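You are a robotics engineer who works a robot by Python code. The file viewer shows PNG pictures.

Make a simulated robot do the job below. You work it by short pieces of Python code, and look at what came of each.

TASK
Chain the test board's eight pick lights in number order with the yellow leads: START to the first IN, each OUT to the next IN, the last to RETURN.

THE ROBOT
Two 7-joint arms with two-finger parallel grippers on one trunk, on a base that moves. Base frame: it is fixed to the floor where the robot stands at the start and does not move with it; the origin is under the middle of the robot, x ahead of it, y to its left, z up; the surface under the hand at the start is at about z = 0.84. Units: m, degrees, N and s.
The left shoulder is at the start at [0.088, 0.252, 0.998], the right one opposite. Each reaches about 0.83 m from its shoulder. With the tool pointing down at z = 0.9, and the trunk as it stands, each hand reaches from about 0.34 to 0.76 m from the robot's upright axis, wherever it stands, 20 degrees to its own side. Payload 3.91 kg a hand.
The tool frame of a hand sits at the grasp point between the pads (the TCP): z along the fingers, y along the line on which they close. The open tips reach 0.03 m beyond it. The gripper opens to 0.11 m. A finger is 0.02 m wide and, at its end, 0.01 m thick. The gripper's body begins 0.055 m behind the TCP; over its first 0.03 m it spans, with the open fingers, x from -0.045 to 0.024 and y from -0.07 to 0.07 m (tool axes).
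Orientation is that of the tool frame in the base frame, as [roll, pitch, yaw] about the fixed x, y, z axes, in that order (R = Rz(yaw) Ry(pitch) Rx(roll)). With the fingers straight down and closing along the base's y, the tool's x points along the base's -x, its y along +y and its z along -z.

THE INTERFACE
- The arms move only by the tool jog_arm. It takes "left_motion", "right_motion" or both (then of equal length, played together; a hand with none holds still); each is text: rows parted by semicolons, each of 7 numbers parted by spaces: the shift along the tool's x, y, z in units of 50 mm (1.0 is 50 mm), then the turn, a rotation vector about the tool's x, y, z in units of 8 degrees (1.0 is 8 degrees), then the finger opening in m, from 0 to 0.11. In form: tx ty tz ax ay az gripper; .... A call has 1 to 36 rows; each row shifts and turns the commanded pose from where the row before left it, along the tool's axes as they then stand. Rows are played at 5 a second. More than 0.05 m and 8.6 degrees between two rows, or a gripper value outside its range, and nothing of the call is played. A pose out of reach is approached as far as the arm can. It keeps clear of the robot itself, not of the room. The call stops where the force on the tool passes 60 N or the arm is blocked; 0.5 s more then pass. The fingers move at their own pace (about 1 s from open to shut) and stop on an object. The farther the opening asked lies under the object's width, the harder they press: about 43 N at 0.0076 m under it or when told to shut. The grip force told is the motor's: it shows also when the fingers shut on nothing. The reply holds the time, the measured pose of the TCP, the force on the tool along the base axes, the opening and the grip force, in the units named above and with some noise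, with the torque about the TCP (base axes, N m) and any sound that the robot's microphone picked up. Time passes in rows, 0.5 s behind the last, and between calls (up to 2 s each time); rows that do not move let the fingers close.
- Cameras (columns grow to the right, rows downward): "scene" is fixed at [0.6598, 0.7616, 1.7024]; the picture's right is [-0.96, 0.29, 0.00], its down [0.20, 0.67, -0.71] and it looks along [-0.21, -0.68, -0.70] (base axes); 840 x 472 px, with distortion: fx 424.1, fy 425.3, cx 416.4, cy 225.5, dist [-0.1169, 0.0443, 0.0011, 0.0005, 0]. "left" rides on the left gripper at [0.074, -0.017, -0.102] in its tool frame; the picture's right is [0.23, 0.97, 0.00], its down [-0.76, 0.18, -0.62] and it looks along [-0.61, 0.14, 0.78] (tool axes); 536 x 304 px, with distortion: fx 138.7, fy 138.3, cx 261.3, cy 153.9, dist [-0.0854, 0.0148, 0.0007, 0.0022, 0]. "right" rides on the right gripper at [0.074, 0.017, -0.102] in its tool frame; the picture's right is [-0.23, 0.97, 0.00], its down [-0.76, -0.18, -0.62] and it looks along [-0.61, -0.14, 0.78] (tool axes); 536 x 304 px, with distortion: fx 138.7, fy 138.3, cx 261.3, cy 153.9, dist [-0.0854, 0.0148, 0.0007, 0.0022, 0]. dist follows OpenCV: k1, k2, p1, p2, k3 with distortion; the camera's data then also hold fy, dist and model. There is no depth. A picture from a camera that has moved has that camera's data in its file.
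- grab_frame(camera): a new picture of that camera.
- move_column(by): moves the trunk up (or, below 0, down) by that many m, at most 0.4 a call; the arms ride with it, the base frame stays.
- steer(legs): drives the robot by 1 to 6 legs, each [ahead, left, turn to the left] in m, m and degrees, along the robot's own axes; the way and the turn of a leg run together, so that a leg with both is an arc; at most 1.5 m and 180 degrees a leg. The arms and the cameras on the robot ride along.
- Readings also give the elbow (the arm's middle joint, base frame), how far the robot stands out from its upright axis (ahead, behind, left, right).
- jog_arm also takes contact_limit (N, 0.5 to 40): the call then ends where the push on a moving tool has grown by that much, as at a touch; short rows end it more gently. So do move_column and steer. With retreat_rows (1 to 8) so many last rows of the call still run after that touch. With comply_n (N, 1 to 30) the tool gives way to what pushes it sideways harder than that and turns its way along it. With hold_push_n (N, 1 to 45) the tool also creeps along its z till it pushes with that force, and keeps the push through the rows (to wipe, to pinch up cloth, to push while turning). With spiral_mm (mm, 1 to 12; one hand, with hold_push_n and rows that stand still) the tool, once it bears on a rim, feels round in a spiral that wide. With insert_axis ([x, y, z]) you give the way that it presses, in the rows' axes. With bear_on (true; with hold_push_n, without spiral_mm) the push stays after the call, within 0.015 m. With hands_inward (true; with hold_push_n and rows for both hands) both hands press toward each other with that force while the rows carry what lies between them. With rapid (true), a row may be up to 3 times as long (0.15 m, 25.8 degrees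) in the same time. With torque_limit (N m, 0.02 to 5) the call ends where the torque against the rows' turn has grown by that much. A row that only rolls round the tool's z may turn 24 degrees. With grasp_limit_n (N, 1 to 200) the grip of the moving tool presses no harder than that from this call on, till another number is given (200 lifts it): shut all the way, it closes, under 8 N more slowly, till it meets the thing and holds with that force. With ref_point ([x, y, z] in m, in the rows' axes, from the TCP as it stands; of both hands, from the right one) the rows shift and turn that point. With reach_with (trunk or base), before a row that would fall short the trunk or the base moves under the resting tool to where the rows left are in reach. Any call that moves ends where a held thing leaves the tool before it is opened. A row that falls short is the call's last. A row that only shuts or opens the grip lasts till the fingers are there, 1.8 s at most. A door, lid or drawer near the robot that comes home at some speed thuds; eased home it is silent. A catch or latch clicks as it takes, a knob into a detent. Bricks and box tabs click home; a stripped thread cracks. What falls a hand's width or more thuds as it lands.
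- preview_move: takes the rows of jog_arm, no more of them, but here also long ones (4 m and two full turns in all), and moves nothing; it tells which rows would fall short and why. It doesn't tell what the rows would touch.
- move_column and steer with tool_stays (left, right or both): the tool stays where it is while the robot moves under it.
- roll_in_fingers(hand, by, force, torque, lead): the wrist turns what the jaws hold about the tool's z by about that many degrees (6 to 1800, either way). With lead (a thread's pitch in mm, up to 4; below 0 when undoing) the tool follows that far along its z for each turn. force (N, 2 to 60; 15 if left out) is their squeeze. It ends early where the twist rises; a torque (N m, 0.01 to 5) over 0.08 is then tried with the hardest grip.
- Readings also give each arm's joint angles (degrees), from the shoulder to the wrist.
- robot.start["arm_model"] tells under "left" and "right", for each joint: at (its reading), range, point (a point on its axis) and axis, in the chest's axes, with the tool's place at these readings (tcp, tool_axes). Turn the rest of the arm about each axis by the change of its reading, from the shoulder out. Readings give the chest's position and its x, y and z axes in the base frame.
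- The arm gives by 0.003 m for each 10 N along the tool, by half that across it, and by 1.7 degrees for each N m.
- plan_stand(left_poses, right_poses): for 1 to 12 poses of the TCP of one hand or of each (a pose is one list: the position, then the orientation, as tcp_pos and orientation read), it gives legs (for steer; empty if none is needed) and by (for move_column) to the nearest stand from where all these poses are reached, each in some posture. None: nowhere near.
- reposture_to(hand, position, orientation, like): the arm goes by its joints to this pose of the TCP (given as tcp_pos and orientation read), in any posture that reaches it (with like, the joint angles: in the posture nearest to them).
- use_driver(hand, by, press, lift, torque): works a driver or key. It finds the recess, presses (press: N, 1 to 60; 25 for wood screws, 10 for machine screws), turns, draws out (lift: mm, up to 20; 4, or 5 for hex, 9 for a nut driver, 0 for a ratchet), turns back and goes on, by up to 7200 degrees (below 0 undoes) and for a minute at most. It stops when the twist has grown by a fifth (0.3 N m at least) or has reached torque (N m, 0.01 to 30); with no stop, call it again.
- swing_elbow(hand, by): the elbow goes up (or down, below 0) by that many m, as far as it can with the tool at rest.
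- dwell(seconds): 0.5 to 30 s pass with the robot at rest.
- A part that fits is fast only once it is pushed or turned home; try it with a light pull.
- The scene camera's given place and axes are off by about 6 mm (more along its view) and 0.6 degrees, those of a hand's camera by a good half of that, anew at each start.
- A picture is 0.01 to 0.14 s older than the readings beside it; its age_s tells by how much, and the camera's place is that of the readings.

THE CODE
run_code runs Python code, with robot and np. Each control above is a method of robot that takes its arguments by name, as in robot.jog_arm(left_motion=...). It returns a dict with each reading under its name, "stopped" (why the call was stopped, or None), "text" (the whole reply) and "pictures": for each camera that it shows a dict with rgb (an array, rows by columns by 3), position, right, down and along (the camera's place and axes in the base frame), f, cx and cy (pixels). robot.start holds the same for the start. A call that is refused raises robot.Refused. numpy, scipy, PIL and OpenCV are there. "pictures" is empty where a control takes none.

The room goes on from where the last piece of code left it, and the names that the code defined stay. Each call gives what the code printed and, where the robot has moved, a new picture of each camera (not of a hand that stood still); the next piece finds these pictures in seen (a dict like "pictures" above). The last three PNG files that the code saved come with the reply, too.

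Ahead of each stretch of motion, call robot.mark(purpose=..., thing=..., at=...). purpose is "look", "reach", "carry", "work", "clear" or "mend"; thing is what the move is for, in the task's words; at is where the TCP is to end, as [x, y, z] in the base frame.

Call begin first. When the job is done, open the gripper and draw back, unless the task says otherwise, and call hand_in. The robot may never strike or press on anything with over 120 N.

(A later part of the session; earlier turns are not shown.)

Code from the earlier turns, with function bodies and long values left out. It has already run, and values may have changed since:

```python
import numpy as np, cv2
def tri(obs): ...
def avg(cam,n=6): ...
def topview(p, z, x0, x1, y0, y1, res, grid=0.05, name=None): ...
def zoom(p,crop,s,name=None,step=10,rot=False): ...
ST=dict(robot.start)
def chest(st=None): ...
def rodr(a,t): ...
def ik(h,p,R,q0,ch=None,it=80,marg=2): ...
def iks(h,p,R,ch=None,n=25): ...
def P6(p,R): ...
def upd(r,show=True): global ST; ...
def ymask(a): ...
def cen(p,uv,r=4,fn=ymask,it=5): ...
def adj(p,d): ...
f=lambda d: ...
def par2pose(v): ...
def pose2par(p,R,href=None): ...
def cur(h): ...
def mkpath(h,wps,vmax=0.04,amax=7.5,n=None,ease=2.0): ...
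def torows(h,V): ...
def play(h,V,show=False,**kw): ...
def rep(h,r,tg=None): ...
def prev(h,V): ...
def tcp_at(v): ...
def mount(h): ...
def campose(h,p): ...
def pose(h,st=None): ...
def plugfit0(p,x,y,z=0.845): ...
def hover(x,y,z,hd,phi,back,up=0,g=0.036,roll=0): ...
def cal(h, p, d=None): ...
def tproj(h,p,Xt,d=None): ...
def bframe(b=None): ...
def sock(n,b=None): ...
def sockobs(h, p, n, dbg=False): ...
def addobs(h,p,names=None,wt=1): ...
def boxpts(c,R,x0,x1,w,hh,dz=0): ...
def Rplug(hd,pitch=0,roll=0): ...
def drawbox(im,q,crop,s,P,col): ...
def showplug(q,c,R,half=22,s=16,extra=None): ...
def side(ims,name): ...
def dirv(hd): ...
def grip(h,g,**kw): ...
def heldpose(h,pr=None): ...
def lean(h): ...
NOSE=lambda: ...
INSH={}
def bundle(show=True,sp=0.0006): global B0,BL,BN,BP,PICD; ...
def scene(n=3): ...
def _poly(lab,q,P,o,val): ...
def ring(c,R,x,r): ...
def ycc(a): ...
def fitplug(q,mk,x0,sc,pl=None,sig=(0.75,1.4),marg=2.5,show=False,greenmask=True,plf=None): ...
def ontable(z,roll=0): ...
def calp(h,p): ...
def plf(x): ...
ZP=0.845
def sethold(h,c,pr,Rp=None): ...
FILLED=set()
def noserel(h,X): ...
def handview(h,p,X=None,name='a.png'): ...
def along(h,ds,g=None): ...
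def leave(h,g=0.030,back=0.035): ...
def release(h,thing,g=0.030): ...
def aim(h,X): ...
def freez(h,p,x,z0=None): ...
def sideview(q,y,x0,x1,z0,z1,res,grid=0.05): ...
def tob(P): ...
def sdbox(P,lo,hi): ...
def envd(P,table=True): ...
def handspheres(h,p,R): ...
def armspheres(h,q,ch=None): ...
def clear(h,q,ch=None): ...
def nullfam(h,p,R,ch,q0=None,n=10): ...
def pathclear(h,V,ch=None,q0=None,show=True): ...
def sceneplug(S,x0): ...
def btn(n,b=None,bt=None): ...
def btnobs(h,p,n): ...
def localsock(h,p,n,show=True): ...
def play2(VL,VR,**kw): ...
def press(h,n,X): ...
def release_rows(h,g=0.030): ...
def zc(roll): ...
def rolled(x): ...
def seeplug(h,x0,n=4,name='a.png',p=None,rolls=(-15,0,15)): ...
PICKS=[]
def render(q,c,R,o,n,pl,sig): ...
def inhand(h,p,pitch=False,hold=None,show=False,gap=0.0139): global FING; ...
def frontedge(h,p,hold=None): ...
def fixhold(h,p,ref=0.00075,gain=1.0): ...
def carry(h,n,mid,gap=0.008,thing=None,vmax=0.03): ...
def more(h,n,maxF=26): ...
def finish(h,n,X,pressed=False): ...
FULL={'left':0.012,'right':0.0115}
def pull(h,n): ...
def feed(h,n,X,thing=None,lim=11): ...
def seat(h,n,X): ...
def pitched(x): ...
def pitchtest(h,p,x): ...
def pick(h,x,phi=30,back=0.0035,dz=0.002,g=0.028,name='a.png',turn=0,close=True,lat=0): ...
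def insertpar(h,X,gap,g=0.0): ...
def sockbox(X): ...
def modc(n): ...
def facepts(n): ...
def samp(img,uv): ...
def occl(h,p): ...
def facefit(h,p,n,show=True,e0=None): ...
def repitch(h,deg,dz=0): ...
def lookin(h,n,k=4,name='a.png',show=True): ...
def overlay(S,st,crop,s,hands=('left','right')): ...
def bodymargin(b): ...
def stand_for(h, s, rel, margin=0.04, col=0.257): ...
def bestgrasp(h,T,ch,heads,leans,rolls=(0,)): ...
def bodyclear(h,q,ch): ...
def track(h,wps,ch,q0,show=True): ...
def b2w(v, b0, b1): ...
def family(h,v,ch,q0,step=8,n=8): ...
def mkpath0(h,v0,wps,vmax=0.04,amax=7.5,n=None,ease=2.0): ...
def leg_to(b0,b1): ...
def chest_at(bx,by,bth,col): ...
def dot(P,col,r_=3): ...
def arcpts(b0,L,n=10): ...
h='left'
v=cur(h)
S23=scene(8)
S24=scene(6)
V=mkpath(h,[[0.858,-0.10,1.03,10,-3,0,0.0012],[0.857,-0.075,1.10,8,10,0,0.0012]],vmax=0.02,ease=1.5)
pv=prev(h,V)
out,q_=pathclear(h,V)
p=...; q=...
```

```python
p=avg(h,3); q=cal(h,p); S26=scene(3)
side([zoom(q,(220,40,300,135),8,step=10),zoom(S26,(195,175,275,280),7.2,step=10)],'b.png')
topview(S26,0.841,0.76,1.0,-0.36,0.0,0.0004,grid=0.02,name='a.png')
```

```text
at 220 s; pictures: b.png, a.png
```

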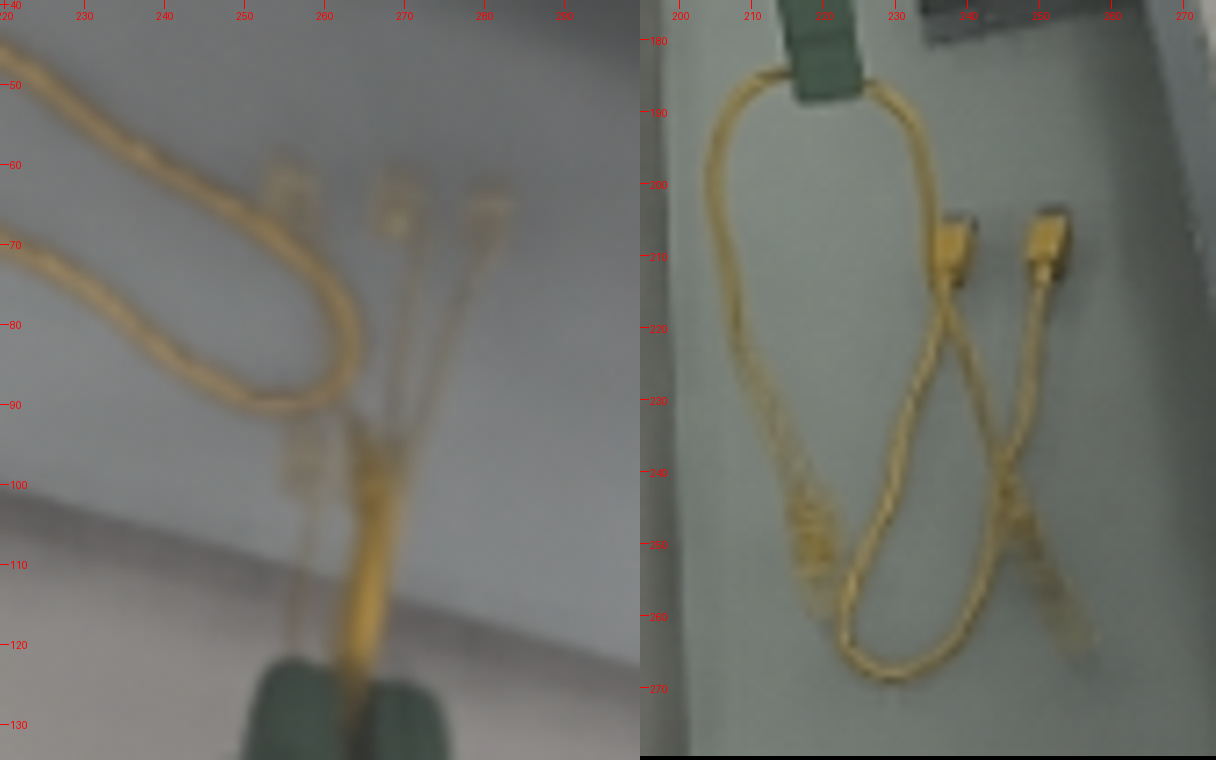

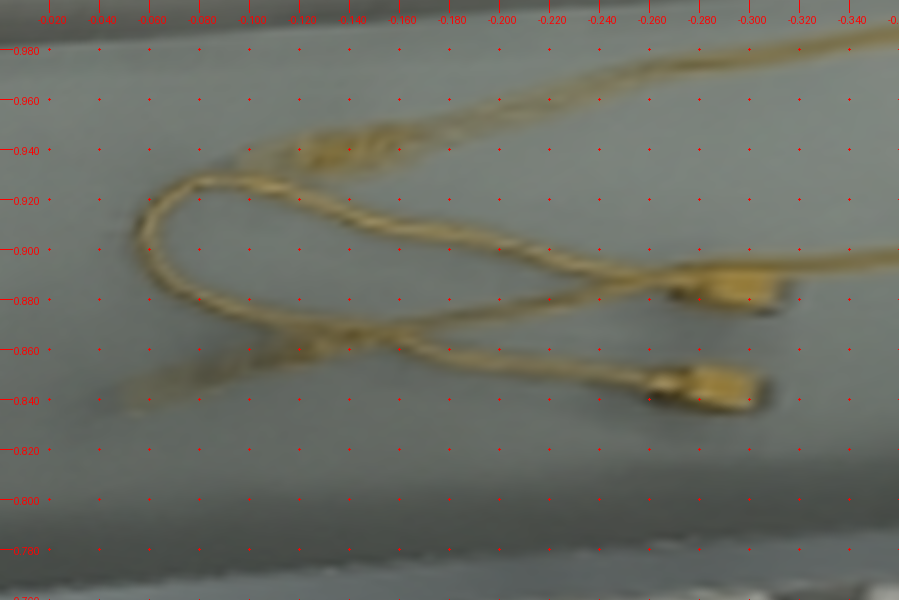

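```python
print(tri([(q,np.array([268,65.])),(S26,np.array([249,252.]))]))
g_=0.0012
wps=[[0.86,-0.09,1.24,3,38,0,g_],[0.85,-0.17,1.365,-12,62,0,g_],[0.78,-0.36,1.39,-38,66,0,g_],[0.67,-0.53,1.33,-62,52,0,g_],[0.645,-0.575,1.14,-76,22,0,g_]]
V=mkpath(h,wps,vmax=0.032,amax=6.5,ease=3); print(len(V)); pv=prev(h,V); out,q_=pathclear(h,V)
qq=np.array(ST['left_joint angles'])
for v in V[::2]:
    qq,e=ik(h,*par2pose(v),qq,marg=1); print(np.round(tob(v[:3]),3),np.round(v[3:5]),np.round(qq).astype(int),'%.3f'%bodyclear(h,qq,chest()))
```

```text
(array([ 0.8494, -0.0724,  0.8711]), [[-0.1, 0.26], [0.22, -0.01]])
32
preview: every row is in reach
least clearance 0.112 (part 31, row 0 of 32), worst ik 0.0001 [ 102.   50.  -81.  102.  -96.   82. -148.]
[ 0.146 -0.086  1.106] [ 8. 11.] [ 111  109  -88   99 -101   99 -129] 0.258
[ 0.148 -0.088  1.148] [ 7. 20.] [ 112  110  -83  105 -106  101 -128] 0.256
[ 0.149 -0.096  1.21 ] [ 5. 32.] [ 114  110  -76  112 -113  102 -128] 0.256
[ 0.147 -0.111  1.271] [ 1. 44.] [ 116  109  -71  117 -118  102 -131] 0.257
[ 0.142 -0.14   1.327] [-5. 55.] [ 118  106  -67  120 -121  100 -133] 0.260
[ 0.131 -0.186  1.367] [-13.  62.] [ 120  102  -65  122 -122   96 -135] 0.262
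[ 0.11  -0.243  1.38 ] [-21.  64.] [ 120   97  -65  123 -119   93 -134] 0.257
[ 0.083 -0.3    1.387] [-29.  65.] [ 120   91  -66  124 -118   90 -132] 0.235
[ 0.053 -0.356  1.39 ] [-37.  66.] [ 119   85  -67  124 -116   87 -131] 0.216
[ 0.019 -0.408  1.386] [-44.  65.] [ 118   79  -68  124 -115   85 -129] 0.200
[-0.019 -0.457  1.372] [-51.  62.] [ 117   72  -69  122 -113   84 -128] 0.187
[-0.056 -0.503  1.35 ] [-57.  56.] [ 116   65  -70  120 -109   83 -129] 0.184
[-0.083 -0.538  1.308] [-65.  48.] [ 113   59  -72  115 -104   81 -134] 0.191
[-0.095 -0.557  1.249] [-70.  38.] [ 109   56  -75  111 -100   81 -140] 0.203
[-0.101 -0.567  1.187] [-74.  29.] [ 105   52  -79  106  -97   81 -144] 0.204
[-0.103 -0.569  1.145] [-76.  23.] [ 102   50  -81  103  -96   82 -148] 0.199
at 222 s; pictures: scene
```

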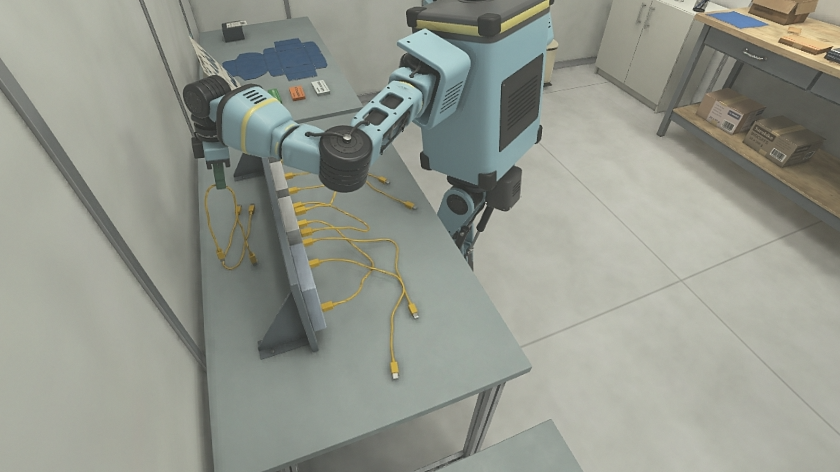

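```python
if 'every row' in pv['text']:
    r=play(h,V)
    p=avg(h,1); q=cal(h,p); S27=scene(1)
    side([zoom(q,(170,0,370,175),4,step=20),zoom(S27,(220,20,380,180),4.4,step=20)],'b.png')
```

```text
left t 230.9 stop: None | at [ 0.6449 -0.5747  1.1407] [-76.2  21.8  -0.1] | F [-0.5, -0.3, 0.6] T [0.0, 0.0, 0.0] gap 0.0027 grip 42.7
   err mm [-0.1  0.3  0.7] deg [-0.2 -0.2 -0.1] q [102.3, 49.9, -81.3, 102.6, -95.8, 82.7, -148.1] elbow [0.693, -0.1999, 1.2844]
   > left joints allow a turn about the tool's z of: [20.0, -320.0]
at 231 s; pictures: scene, left, b.png
```

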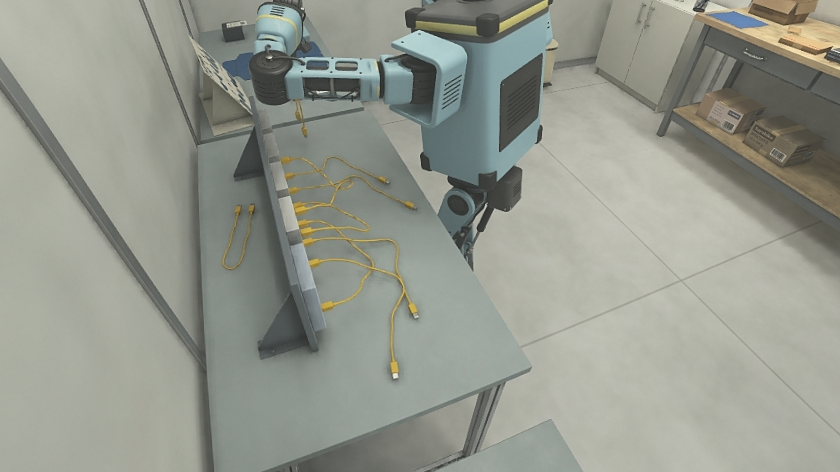

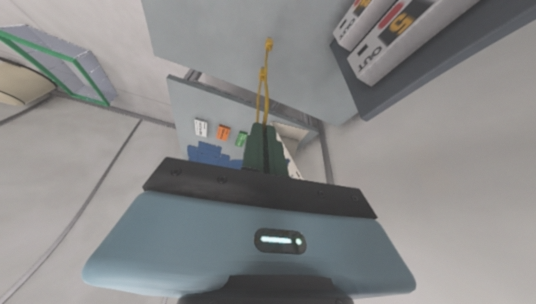

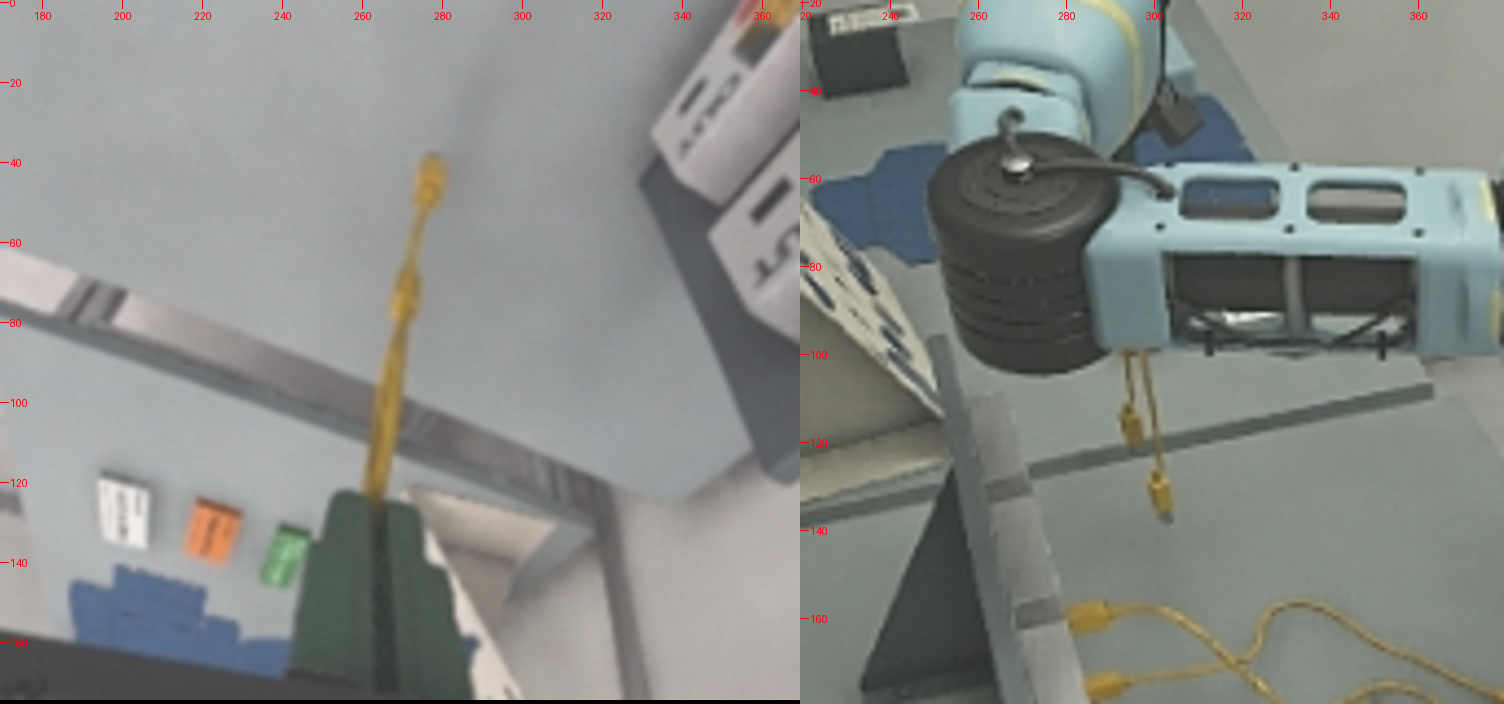

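```python
print(tri([(q,np.array([277,45.])),(S27,np.array([301,131.]))]),tri([(q,np.array([270,73.])),(S27,np.array([294,115.]))]))
wps=[[0.635,-0.582,1.09,-78,14,0,g_],[0.535,-0.602,0.99,-79,5,0,g_],[0.445,-0.619,0.895,-79,1,0,g_],[0.412,-0.625,0.8435,-79,0,0,g_]]
V=mkpath(h,wps,vmax=0.026,amax=6.5,ease=2); print(len(V)); pv=prev(h,V); out,q_=pathclear(h,V); print(bodyclear(h,q_,chest()))
if 'every row' in pv['text']:
    robot.mark(purpose='carry',thing='yellow lead from behind the board',at=tcp_at(wps[-1]))
    r=play(h,V)
    p=avg(h,4); q=cal(h,p); S28=scene(6)
    topview(S28,0.843,0.33,0.78,-0.78,-0.25,0.0006,grid=0.05,name='a.png')
    topview(q,0.843,0.33,0.78,-0.78,-0.25,0.0006,grid=0.05,name='b.png')
```

```text
(array([ 0.6522, -0.5715,  0.9044]), [[-1.27, -1.2], [-1.0, -0.08]]) (array([ 0.6623, -0.6099,  0.9484]), [[-0.27, -0.27], [-0.22, -0.04]])
18
preview: every row is in reach
least clearance 0.087 (part 23, row 17 of 18), worst ik 0.0001 [  79.   12.  -98.   82. -107.   76. -130.]
0.10941016178788379
left t 237.7 stop: None | at [ 0.4114 -0.6271  0.844 ] [-78.9  -0.   -0.1] | F [-0.1, 0.3, 1.2] T [0.06, 0.01, 0.01] gap 0.0027 grip 42.8
   err mm [-0.6 -2.1  0.5] deg [ 0.1 -0.  -0.1] q [78.8, 11.7, -98.3, 81.8, -106.8, 75.9, -130.4] elbow [0.5729, -0.3766, 1.1452]
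   > left joints allow a turn about the tool's z of: [40.0, -330.0]
at 238 s; pictures: scene, left, a.png, b.png
```

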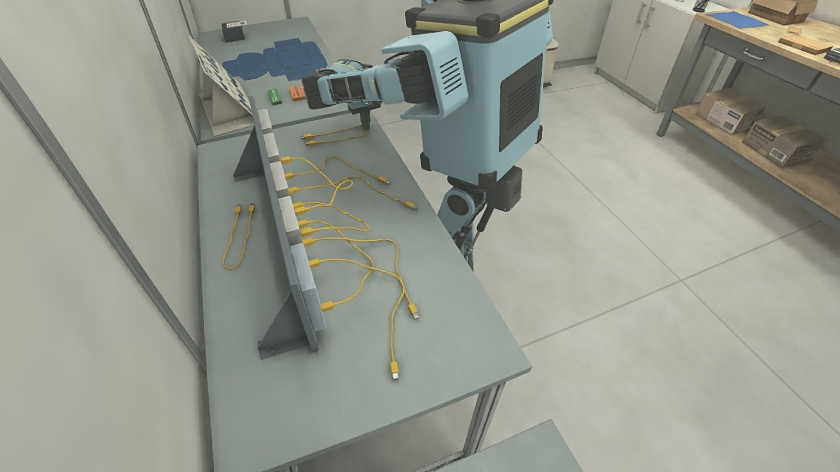

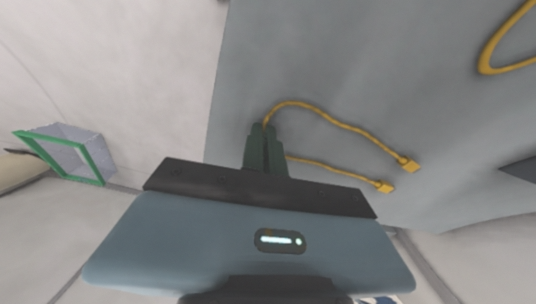

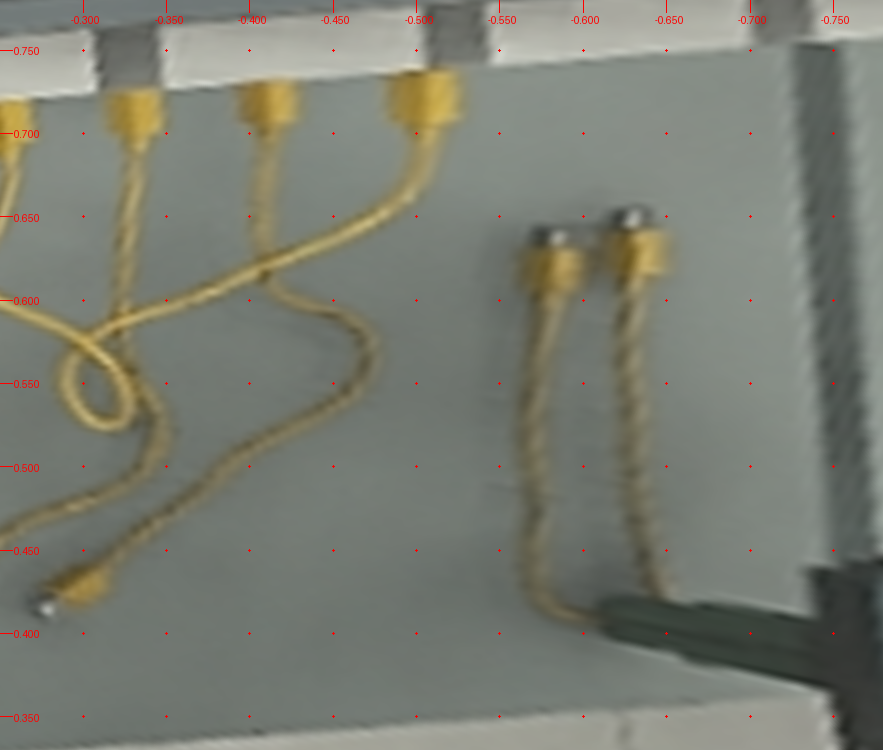

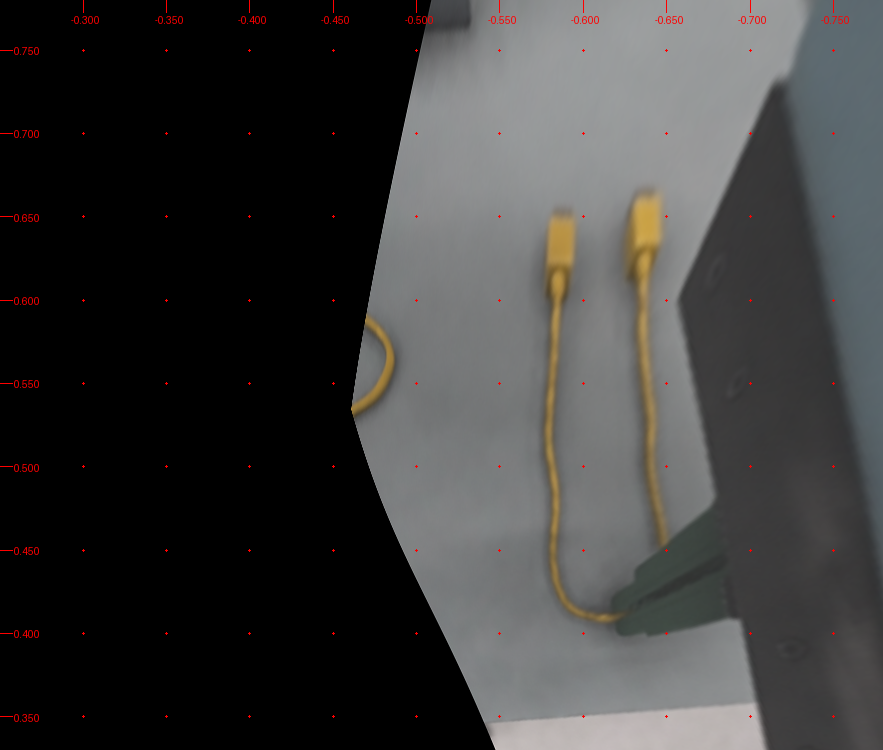

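```python
xa=np.array([0.626,-0.584,0.0])
v=cur(h)
robot.mark(purpose='clear',thing='yellow lead (3 OUT to 4 IN)',at=tcp_at(np.r_[v[:2],0.89,v[3:]]))
r=play(h,np.array([np.r_[v,0.014],np.r_[v,0.014]]))
w=hover(xa[0],xa[1],ZP+0.002,xa[2],30,0.035,g=0.032)
V=mkpath(h,[np.r_[v[:2]+[0.002,0],0.875,-75,2,0,0.018],[0.52,-0.60,0.905,-35,17,0,0.03],w]); print(len(V)); pv=prev(h,V); pathclear(h,V)
if 'every row' in pv['text'] and ST['left_finger_gap']>0.01:
    robot.mark(purpose='reach',thing='yellow lead (3 OUT to 4 IN)',at=tcp_at(np.r_[xa[:2],ZP,0,30,0]))
    r=play(h,V)
    xa,pa=seeplug(h,xa)
```

```text
left t 238.4 stop: None | at [ 0.4113 -0.6271  0.8437] [-78.9  -0.   -0.1] | F [-0.3, -0.1, 0.7] T [-0.01, 0.01, -0.01] gap 0.0138 grip 0.0
   err mm [-0.1  0.1 -0.3] deg [-0.  0. -0.] q [78.7, 11.7, -98.3, 81.8, -106.9, 75.8, -130.4] elbow [0.5755, -0.377, 1.1486]
   > left_mean force: [-0.07, 0.15, 0.32]
   > right_mean force: [0.02, 0.37, -0.43]
   > left joints allow a turn about the tool's z of: [40.0, -330.0]
14
preview: every row is in reach
least clearance 0.072 (part 3, row 12 of 14), worst ik 0.0001 [  79.   25.  -97.   89. -132.   91.  -55.]
left t 241.6 stop: None | at [ 0.6089 -0.5832  0.877 ] [ 0.  30.1 -0.1] | F [0.6, -0.6, 0.2] T [0.0, 0.01, -0.03] gap 0.0308 grip 0.1
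   err mm [ 0.4  0.8 -0.3] deg [ 0.   0.1 -0.1] q [79.2, 25.8, -97.3, 89.3, -132.2, 91.7, -55.1] elbow [0.6282, -0.3138, 1.1565]
   > left joints allow a turn about the tool's z of: [130.0, -250.0]
plug [ 0.6219 -0.5839 -2.8572  0.    ] rms 2.0 | flat 2.0, rolled [(-2, np.float64(1.9)), (-2, np.float64(2.0)), (-2, np.float64(1.9))]
at 242 s; pictures: scene, left, a.png
```

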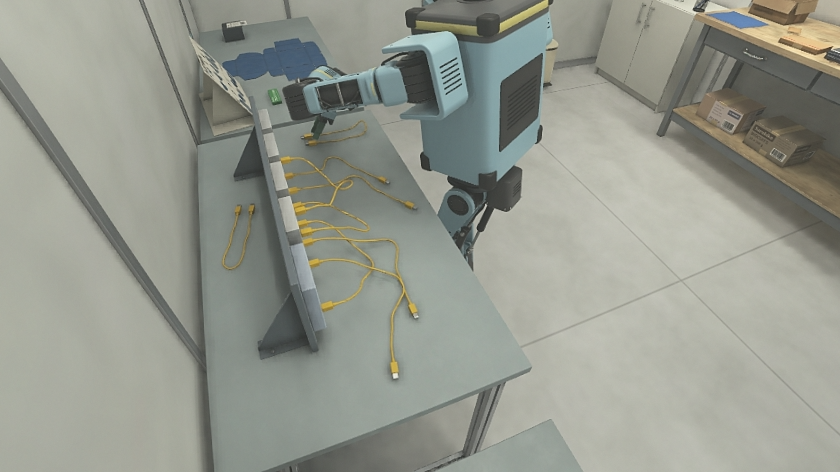

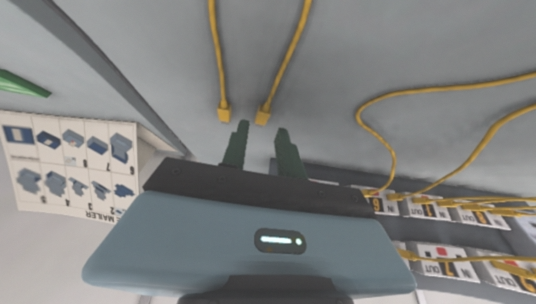

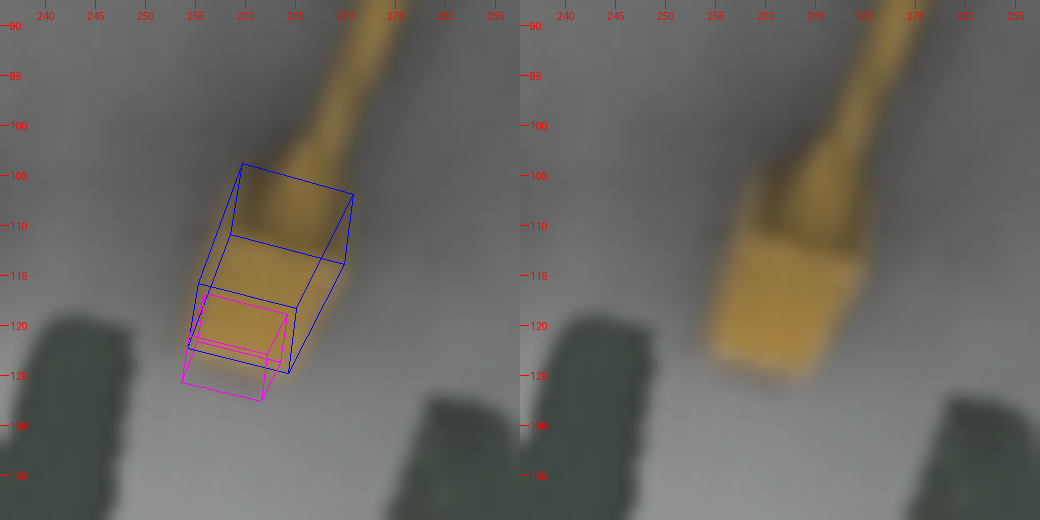

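```python
ok=pick(h,xa); print(ok)
```

```text
left t 243.2 stop: None | at [ 0.6191 -0.5834  0.8479] [-2.9 30.1  0.1] | F [-0.3, -0.4, -0.2] T [0.0, 0.0, 0.0] gap 0.0278 grip 0.1
   err mm [0.7 0.3 0.9] deg [-0.1  0.1  0.1] q [77.1, 25.8, -99.2, 86.2, -134.7, 86.6, -57.8] elbow [0.6292, -0.3132, 1.1468]
   > left joints allow a turn about the tool's z of: [130.0, -250.0]
plug [ 0.6248 -0.5834 -3.3336  0.    ] rms 2.4 | flat 2.4, rolled [(3, np.float64(2.3))]
plug from tips mm: along 5.6 left 0.3 up -2.9, turn -0.5
left t 243.8 stop: None | at [ 0.6193 -0.5836  0.8481] [-2.9 30.1  0.1] | F [0.3, -0.3, 0.8] T [-0.03, 0.03, -0.02] gap 0.0137 grip 42.5
   > left_mean force: [-0.16, 0.19, -0.12]
   > right_mean force: [0.08, -0.02, -0.12]
   > left joints allow a turn about the tool's z of: [130.0, -250.0]
hold [-3.4  0.  35.3] lean 30.1
front edge after closing 0.61 mm
True
at 244 s; pictures: scene, left, a.png
```

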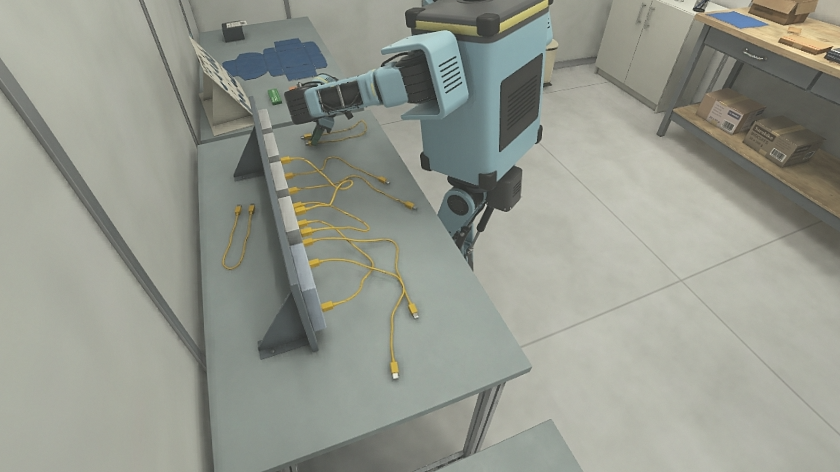

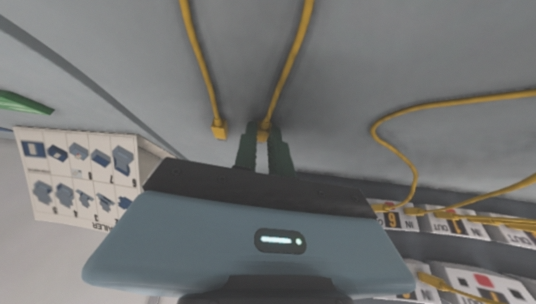

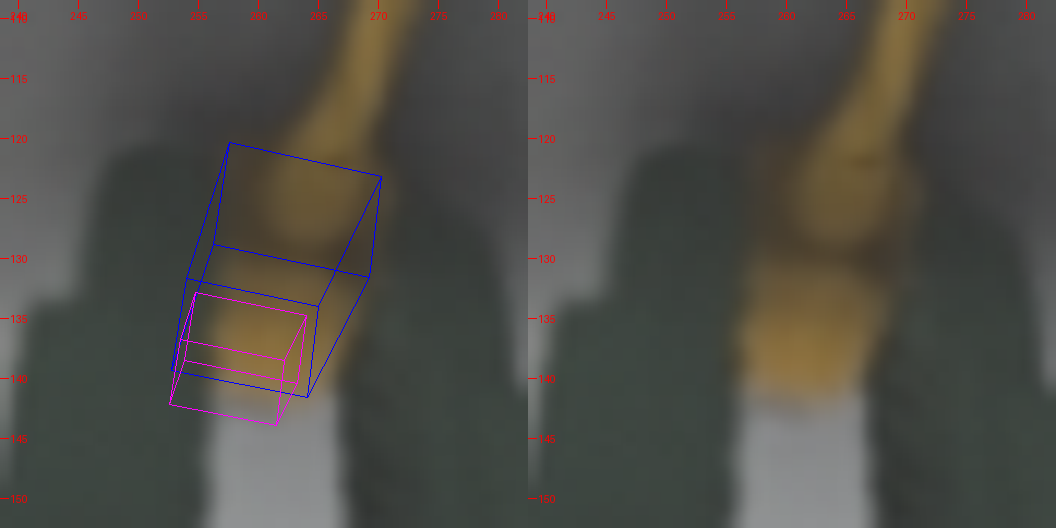

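```python
for k_ in PICKS: print(k_[0],np.round(k_[3]['o']*1000,1))
print(FULL,INSH,NOSE())
side([zoom(k_[2],(245,110,285,150),6,step=10) for k_ in PICKS if k_[0]=='left'][-6:],'a.png')
```

```text
right [-2.4  0.  32.3]
right [-1.7  0.  33.5]
right [-1.6  0.  33. ]
right [-2.8  0.  32.1]
right [-1.3  0.  31.2]
left [-3.4  0.  35.3]
{'left': 0.012, 'right': 0.0115} {} 0.023
at 244 s; pictures: a.png
```

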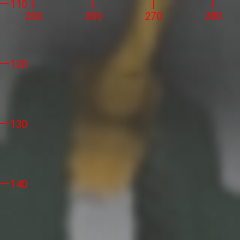

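```python
X=carry(h,'4IN',[[0.628,-0.565,0.885,0,30,0,0],[0.665,-0.45,0.915,4,30,0,0]],thing='yellow lead to 4 IN')
```

```text
10 rows
preview: every row is in reach
least clearance 0.045 (part 31, row 9 of 10), worst ik 0.0001 [  81.   58.  -99.  116. -135.   89.  -56.]
left t 246.2 stop: None | at [ 0.699  -0.4088  0.9047] [ 4.4 30.1  0.2] | F [-0.3, -0.8, 0.3] T [-0.01, -0.01, -0.02] gap 0.0137 grip 43.0
   err mm [ 0.2  0.3 -1.6] deg [0.  0.  0.2] q [80.0, 58.4, -98.7, 115.9, -134.8, 89.7, -55.7] elbow [0.6921, -0.1422, 1.197]
   > left joints allow a turn about the tool's z of: [130.0, -260.0]
faces [('8', 2498), ('1', 4108), ('6', 5038), ('4', 5774), ('2', 2175), ('7', 5224)] shift mm [1.2 0.5 0.2] rms 0.22
nose [-9.  -0.1 -1.8] [ 0.  -0.   0.2]
front edge off by -0.11 mm
at 246 s; pictures: scene, left, a.png
```

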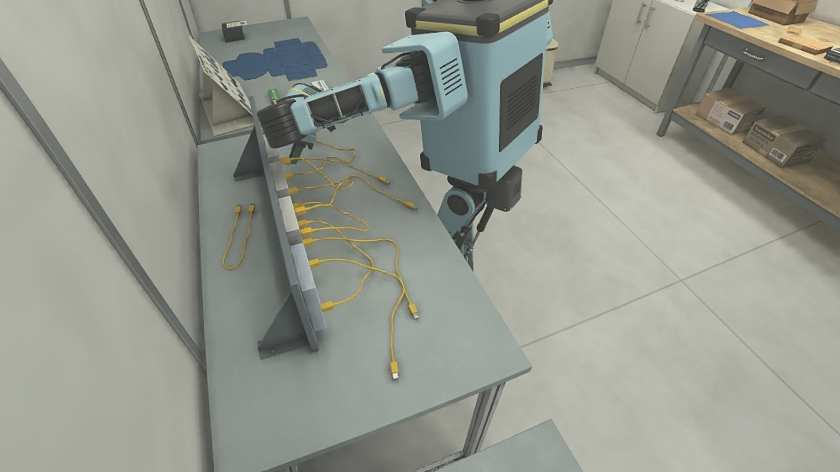

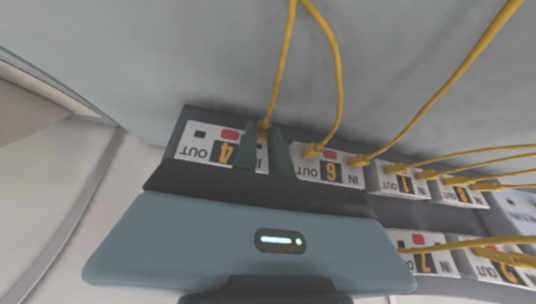

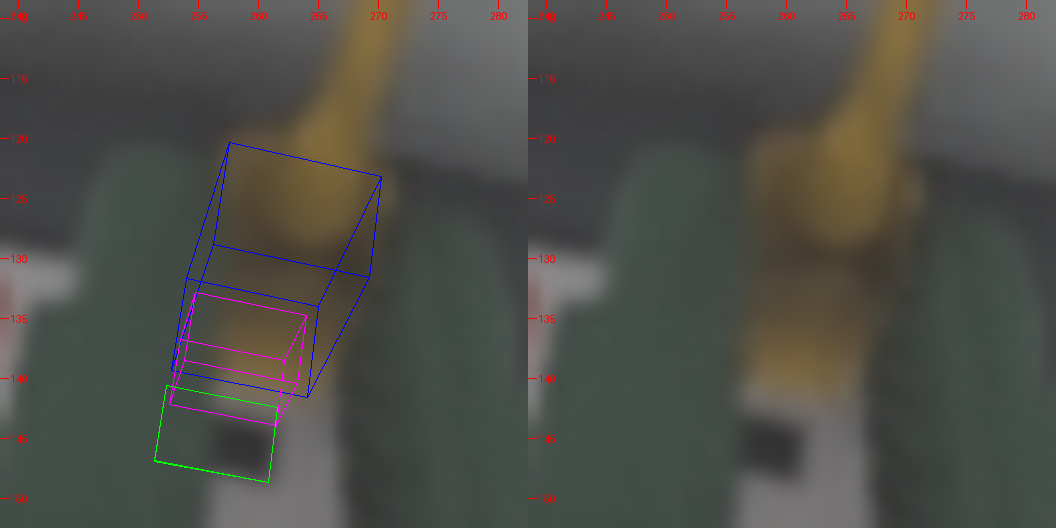

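```python
ok=seat(h,'4IN',X); print(ok,FILLED)
S29=scene(6); topview(S29,0.843,0.33,0.78,-0.78,-0.25,0.0006,grid=0.05,name='b.png')
```

```text
left t 247.8 stop: None | at [ 0.7128 -0.4084  0.9079] [ 4.2 29.7 -0.3] | F [-3.2, -0.3, 0.4] T [-0.03, 0.13, 0.03] gap 0.0137 grip 43.2
   err mm [-1.7 -0.8  1.5] deg [-0.1 -0.5 -0.3] q [80.3, 59.8, -98.2, 114.6, -134.3, 87.7, -57.9] elbow [0.6897, -0.1341, 1.1986]
   > left joints allow a turn about the tool's z of: [120.0, -260.0]
nose [3.2 0.  0. ] [-0.2  0.4 -0.3]
left t 249.3 stop: None | at [ 0.72   -0.407   0.9077] [ 4.2 29.  -0.2] | F [-17.9, 1.3, 2.9] T [0.07, 0.28, 0.09] gap 0.0137 grip 43.6
   err mm [-8.6  0.1 -0.2] deg [ 0.  -0.6  0.1] q [80.5, 60.5, -97.9, 113.0, -133.4, 86.1, -60.1] elbow [0.6945, -0.1324, 1.1996]
   > left joints allow a turn about the tool's z of: [120.0, -260.0]
   > heard: snap
nose [12.4 -0.1 -0.3] [-0.1  1.1 -0.2]
left t 250.0 stop: None | at [ 0.7204 -0.4076  0.9058] [ 4.4 30.  -0.5] | F [4.0, 0.3, -1.0] T [0.04, -0.04, -0.03] gap 0.0137 grip 43.0
   err mm [12.   0.3 -1.9] deg [ 0.2  1.  -0.3] q [80.2, 60.2, -98.0, 113.8, -134.7, 87.2, -58.7] elbow [0.692, -0.136, 1.1963]
   > left joints allow a turn about the tool's z of: [120.0, -260.0]
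nose [12.2 -0.  -0.1] [ 0.   0.1 -0.5]
pull 4.0 N, depth 12.4 -> 12.2
True {'START', '1OUT', '4IN', '2OUT', '8OUT', '6OUT', '1IN', '3IN', '2IN', '8IN', '6IN'}
at 250 s; pictures: scene, left, a.png, b.png
```

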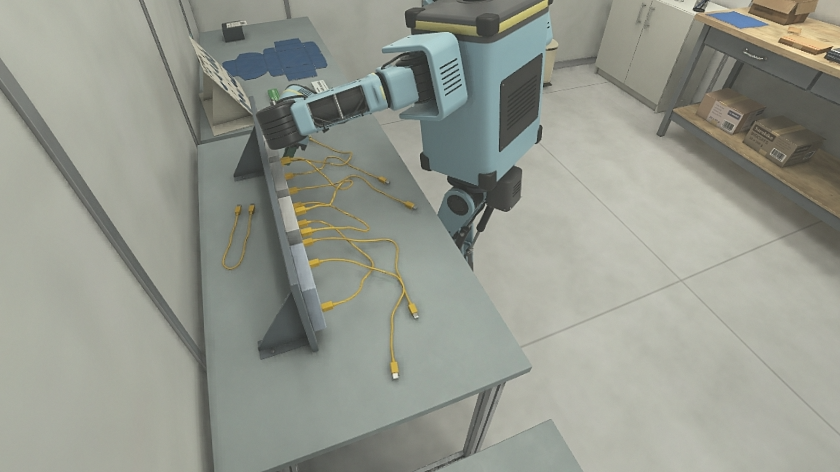

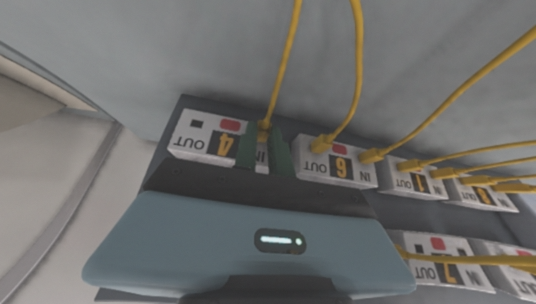

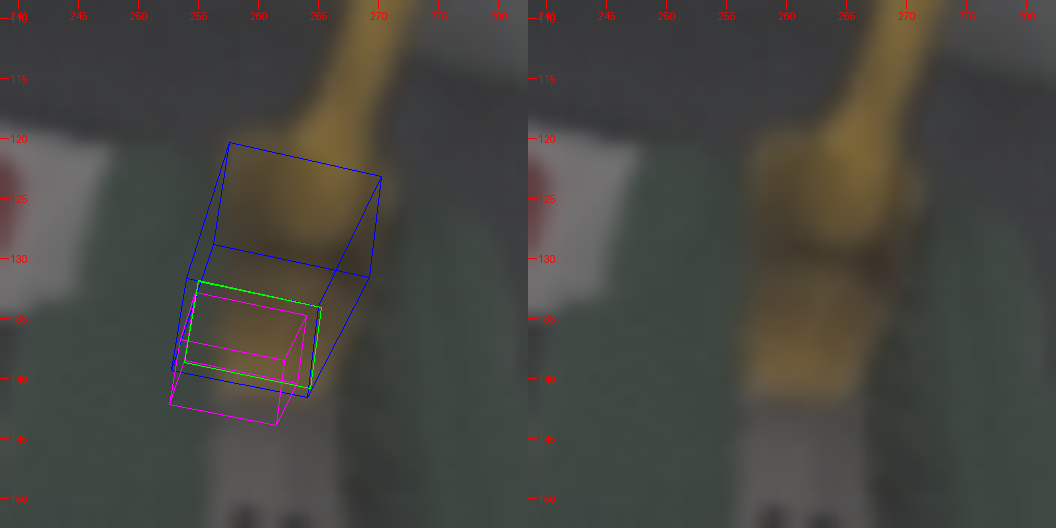

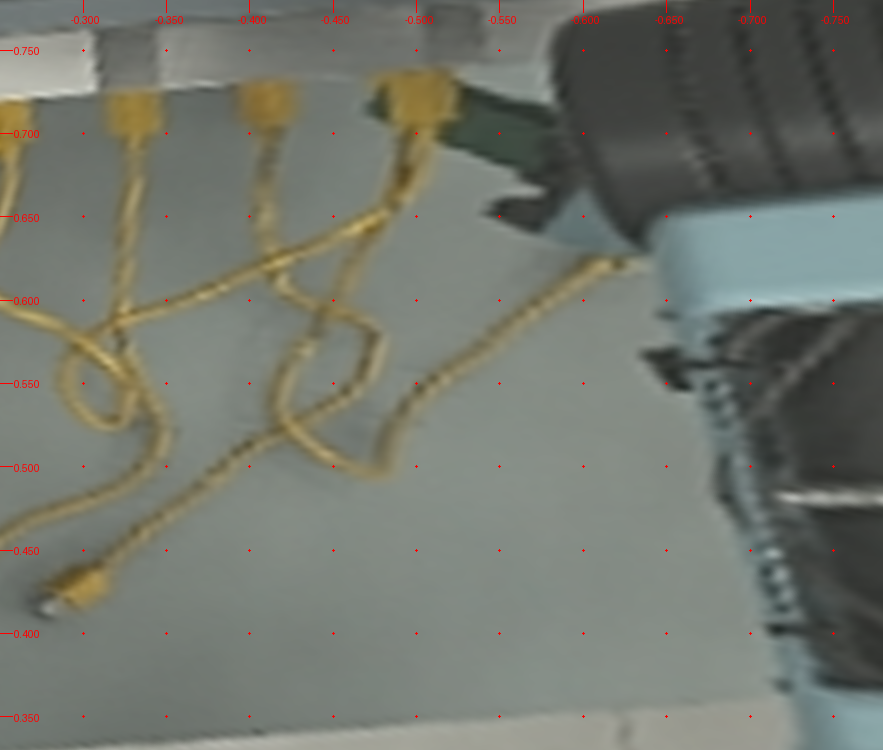

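```python
release(h,'yellow lead in 4 IN')
w=hover(0.626,-0.655,ZP+0.002,-70,30,0.05,g=0.032)
V=mkpath(h,[leave(h),[0.665,-0.51,0.94,-25,30,0,0.032],w]); print(len(V)); pv=prev(h,V); pathclear(h,V)
if 'every row' in pv['text']:
    robot.mark(purpose='reach',thing='free plug of the yellow lead in 4 IN',at=tcp_at([0.626,-0.655,ZP,-70,30,0]))
    r=play(h,V)
    p=avg(h,4); q=cal(h,p); topview(q,0.845,0.52,0.74,-0.76,-0.5,0.0003,grid=0.02,name='a.png')
```

```text
left t 250.5 stop: None | at [ 0.7181 -0.4068  0.9074] [ 4.4 30.2 -0.3] | F [-0.1, 0.0, 0.3] T [0.0, -0.02, 0.01] gap 0.0299 grip 0.1
   err mm [-3.9  0.7  1.6] deg [0.  0.2 0.2] q [80.2, 60.1, -98.1, 113.9, -134.9, 87.4, -58.5] elbow [0.692, -0.136, 1.1963]
   > left joints allow a turn about the tool's z of: [120.0, -260.0]
13
preview: every row is in reach
least clearance 0.030 (part 31, row 0 of 13), worst ik 0.0000 [  85.   39. -103.   95. -129.   51. -122.]
left t 253.4 stop: None | at [ 0.6186 -0.633   0.8907] [-70.   29.9  -0. ] | F [-0.2, -0.1, -0.3] T [-0.01, 0.01, 0.0] gap 0.0318 grip 0.0
   err mm [ 1.1 -1.4  0.4] deg [ 0.  -0.1 -0. ] q [85.1, 38.8, -103.7, 94.5, -128.3, 50.4, -122.5] elbow [0.67, -0.2562, 1.1918]
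   > left joints allow a turn about the tool's z of: [80.0, -340.0]
at 253 s; pictures: scene, left, a.png
```

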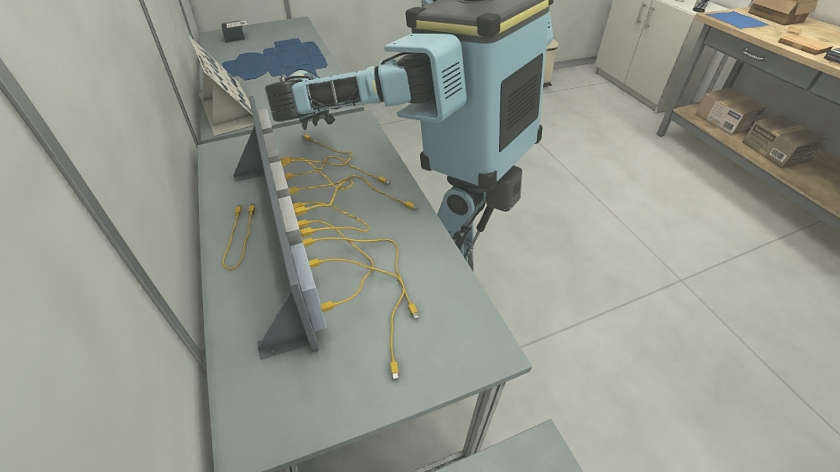

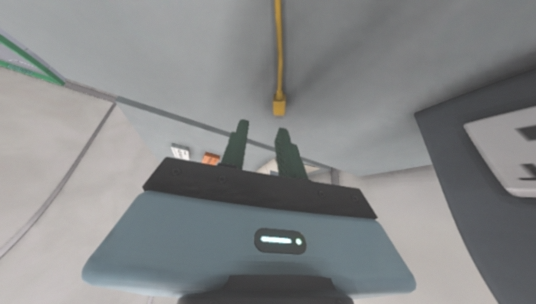

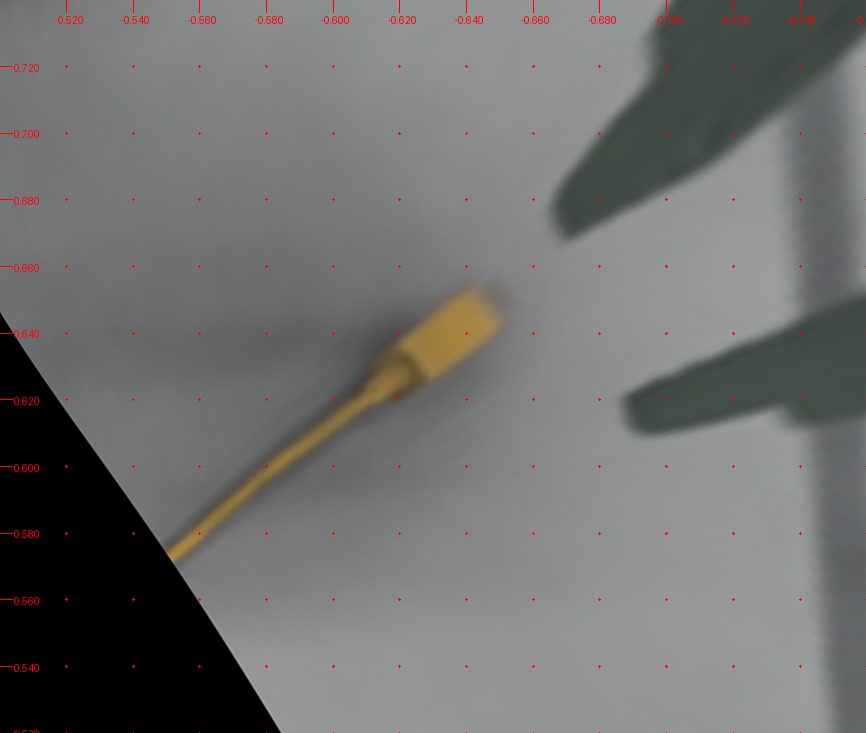

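```python
xb,pb=seeplug(h,[0.637,-0.632,-53],name='b.png')
ok=pick(h,xb,back=0.002,dz=0.0012); print(ok)
```

```text
plug [  0.6359  -0.6296 -51.9913   0.    ] rms 2.6 | flat 2.6, rolled [(-5, np.float64(2.8)), (0, np.float64(2.7)), (0, np.float64(2.6))]
left t 255.7 stop: None | at [ 0.635  -0.6273  0.8457] [-52.2  29.9  -0.3] | F [-0.6, 0.4, -0.8] T [0.0, -0.01, -0.01] gap 0.0286 grip 0.0
   err mm [ 0.3  0.7 -0.5] deg [-0.2 -0.1 -0.3] q [78.7, 34.7, -101.9, 88.7, -137.3, 56.5, -103.3] elbow [0.6569, -0.2728, 1.1592]
   > left joints allow a turn about the tool's z of: [100.0, -310.0]
plug [  0.6367  -0.6289 -53.4961   0.    ] rms 3.1 | flat 3.1, rolled [(-1, np.float64(3.1))]
plug from tips mm: along 2.4 left 0.4 up -0.7, turn -1.5
left t 256.2 stop: None | at [ 0.6351 -0.6271  0.8456] [-52.2  29.9  -0.3] | F [-0.4, 0.6, 0.3] T [-0.02, -0.03, 0.02] gap 0.0136 grip 43.1
   > left_mean force: [-0.2, 0.09, 0.15]
   > right_mean force: [0.29, 0.04, -0.14]
   > left joints allow a turn about the tool's z of: [100.0, -310.0]
hold [-1.7  0.  31.8] lean 29.9
front edge after closing 1.25 mm
True
at 256 s; pictures: scene, left, b.png, a.png
```

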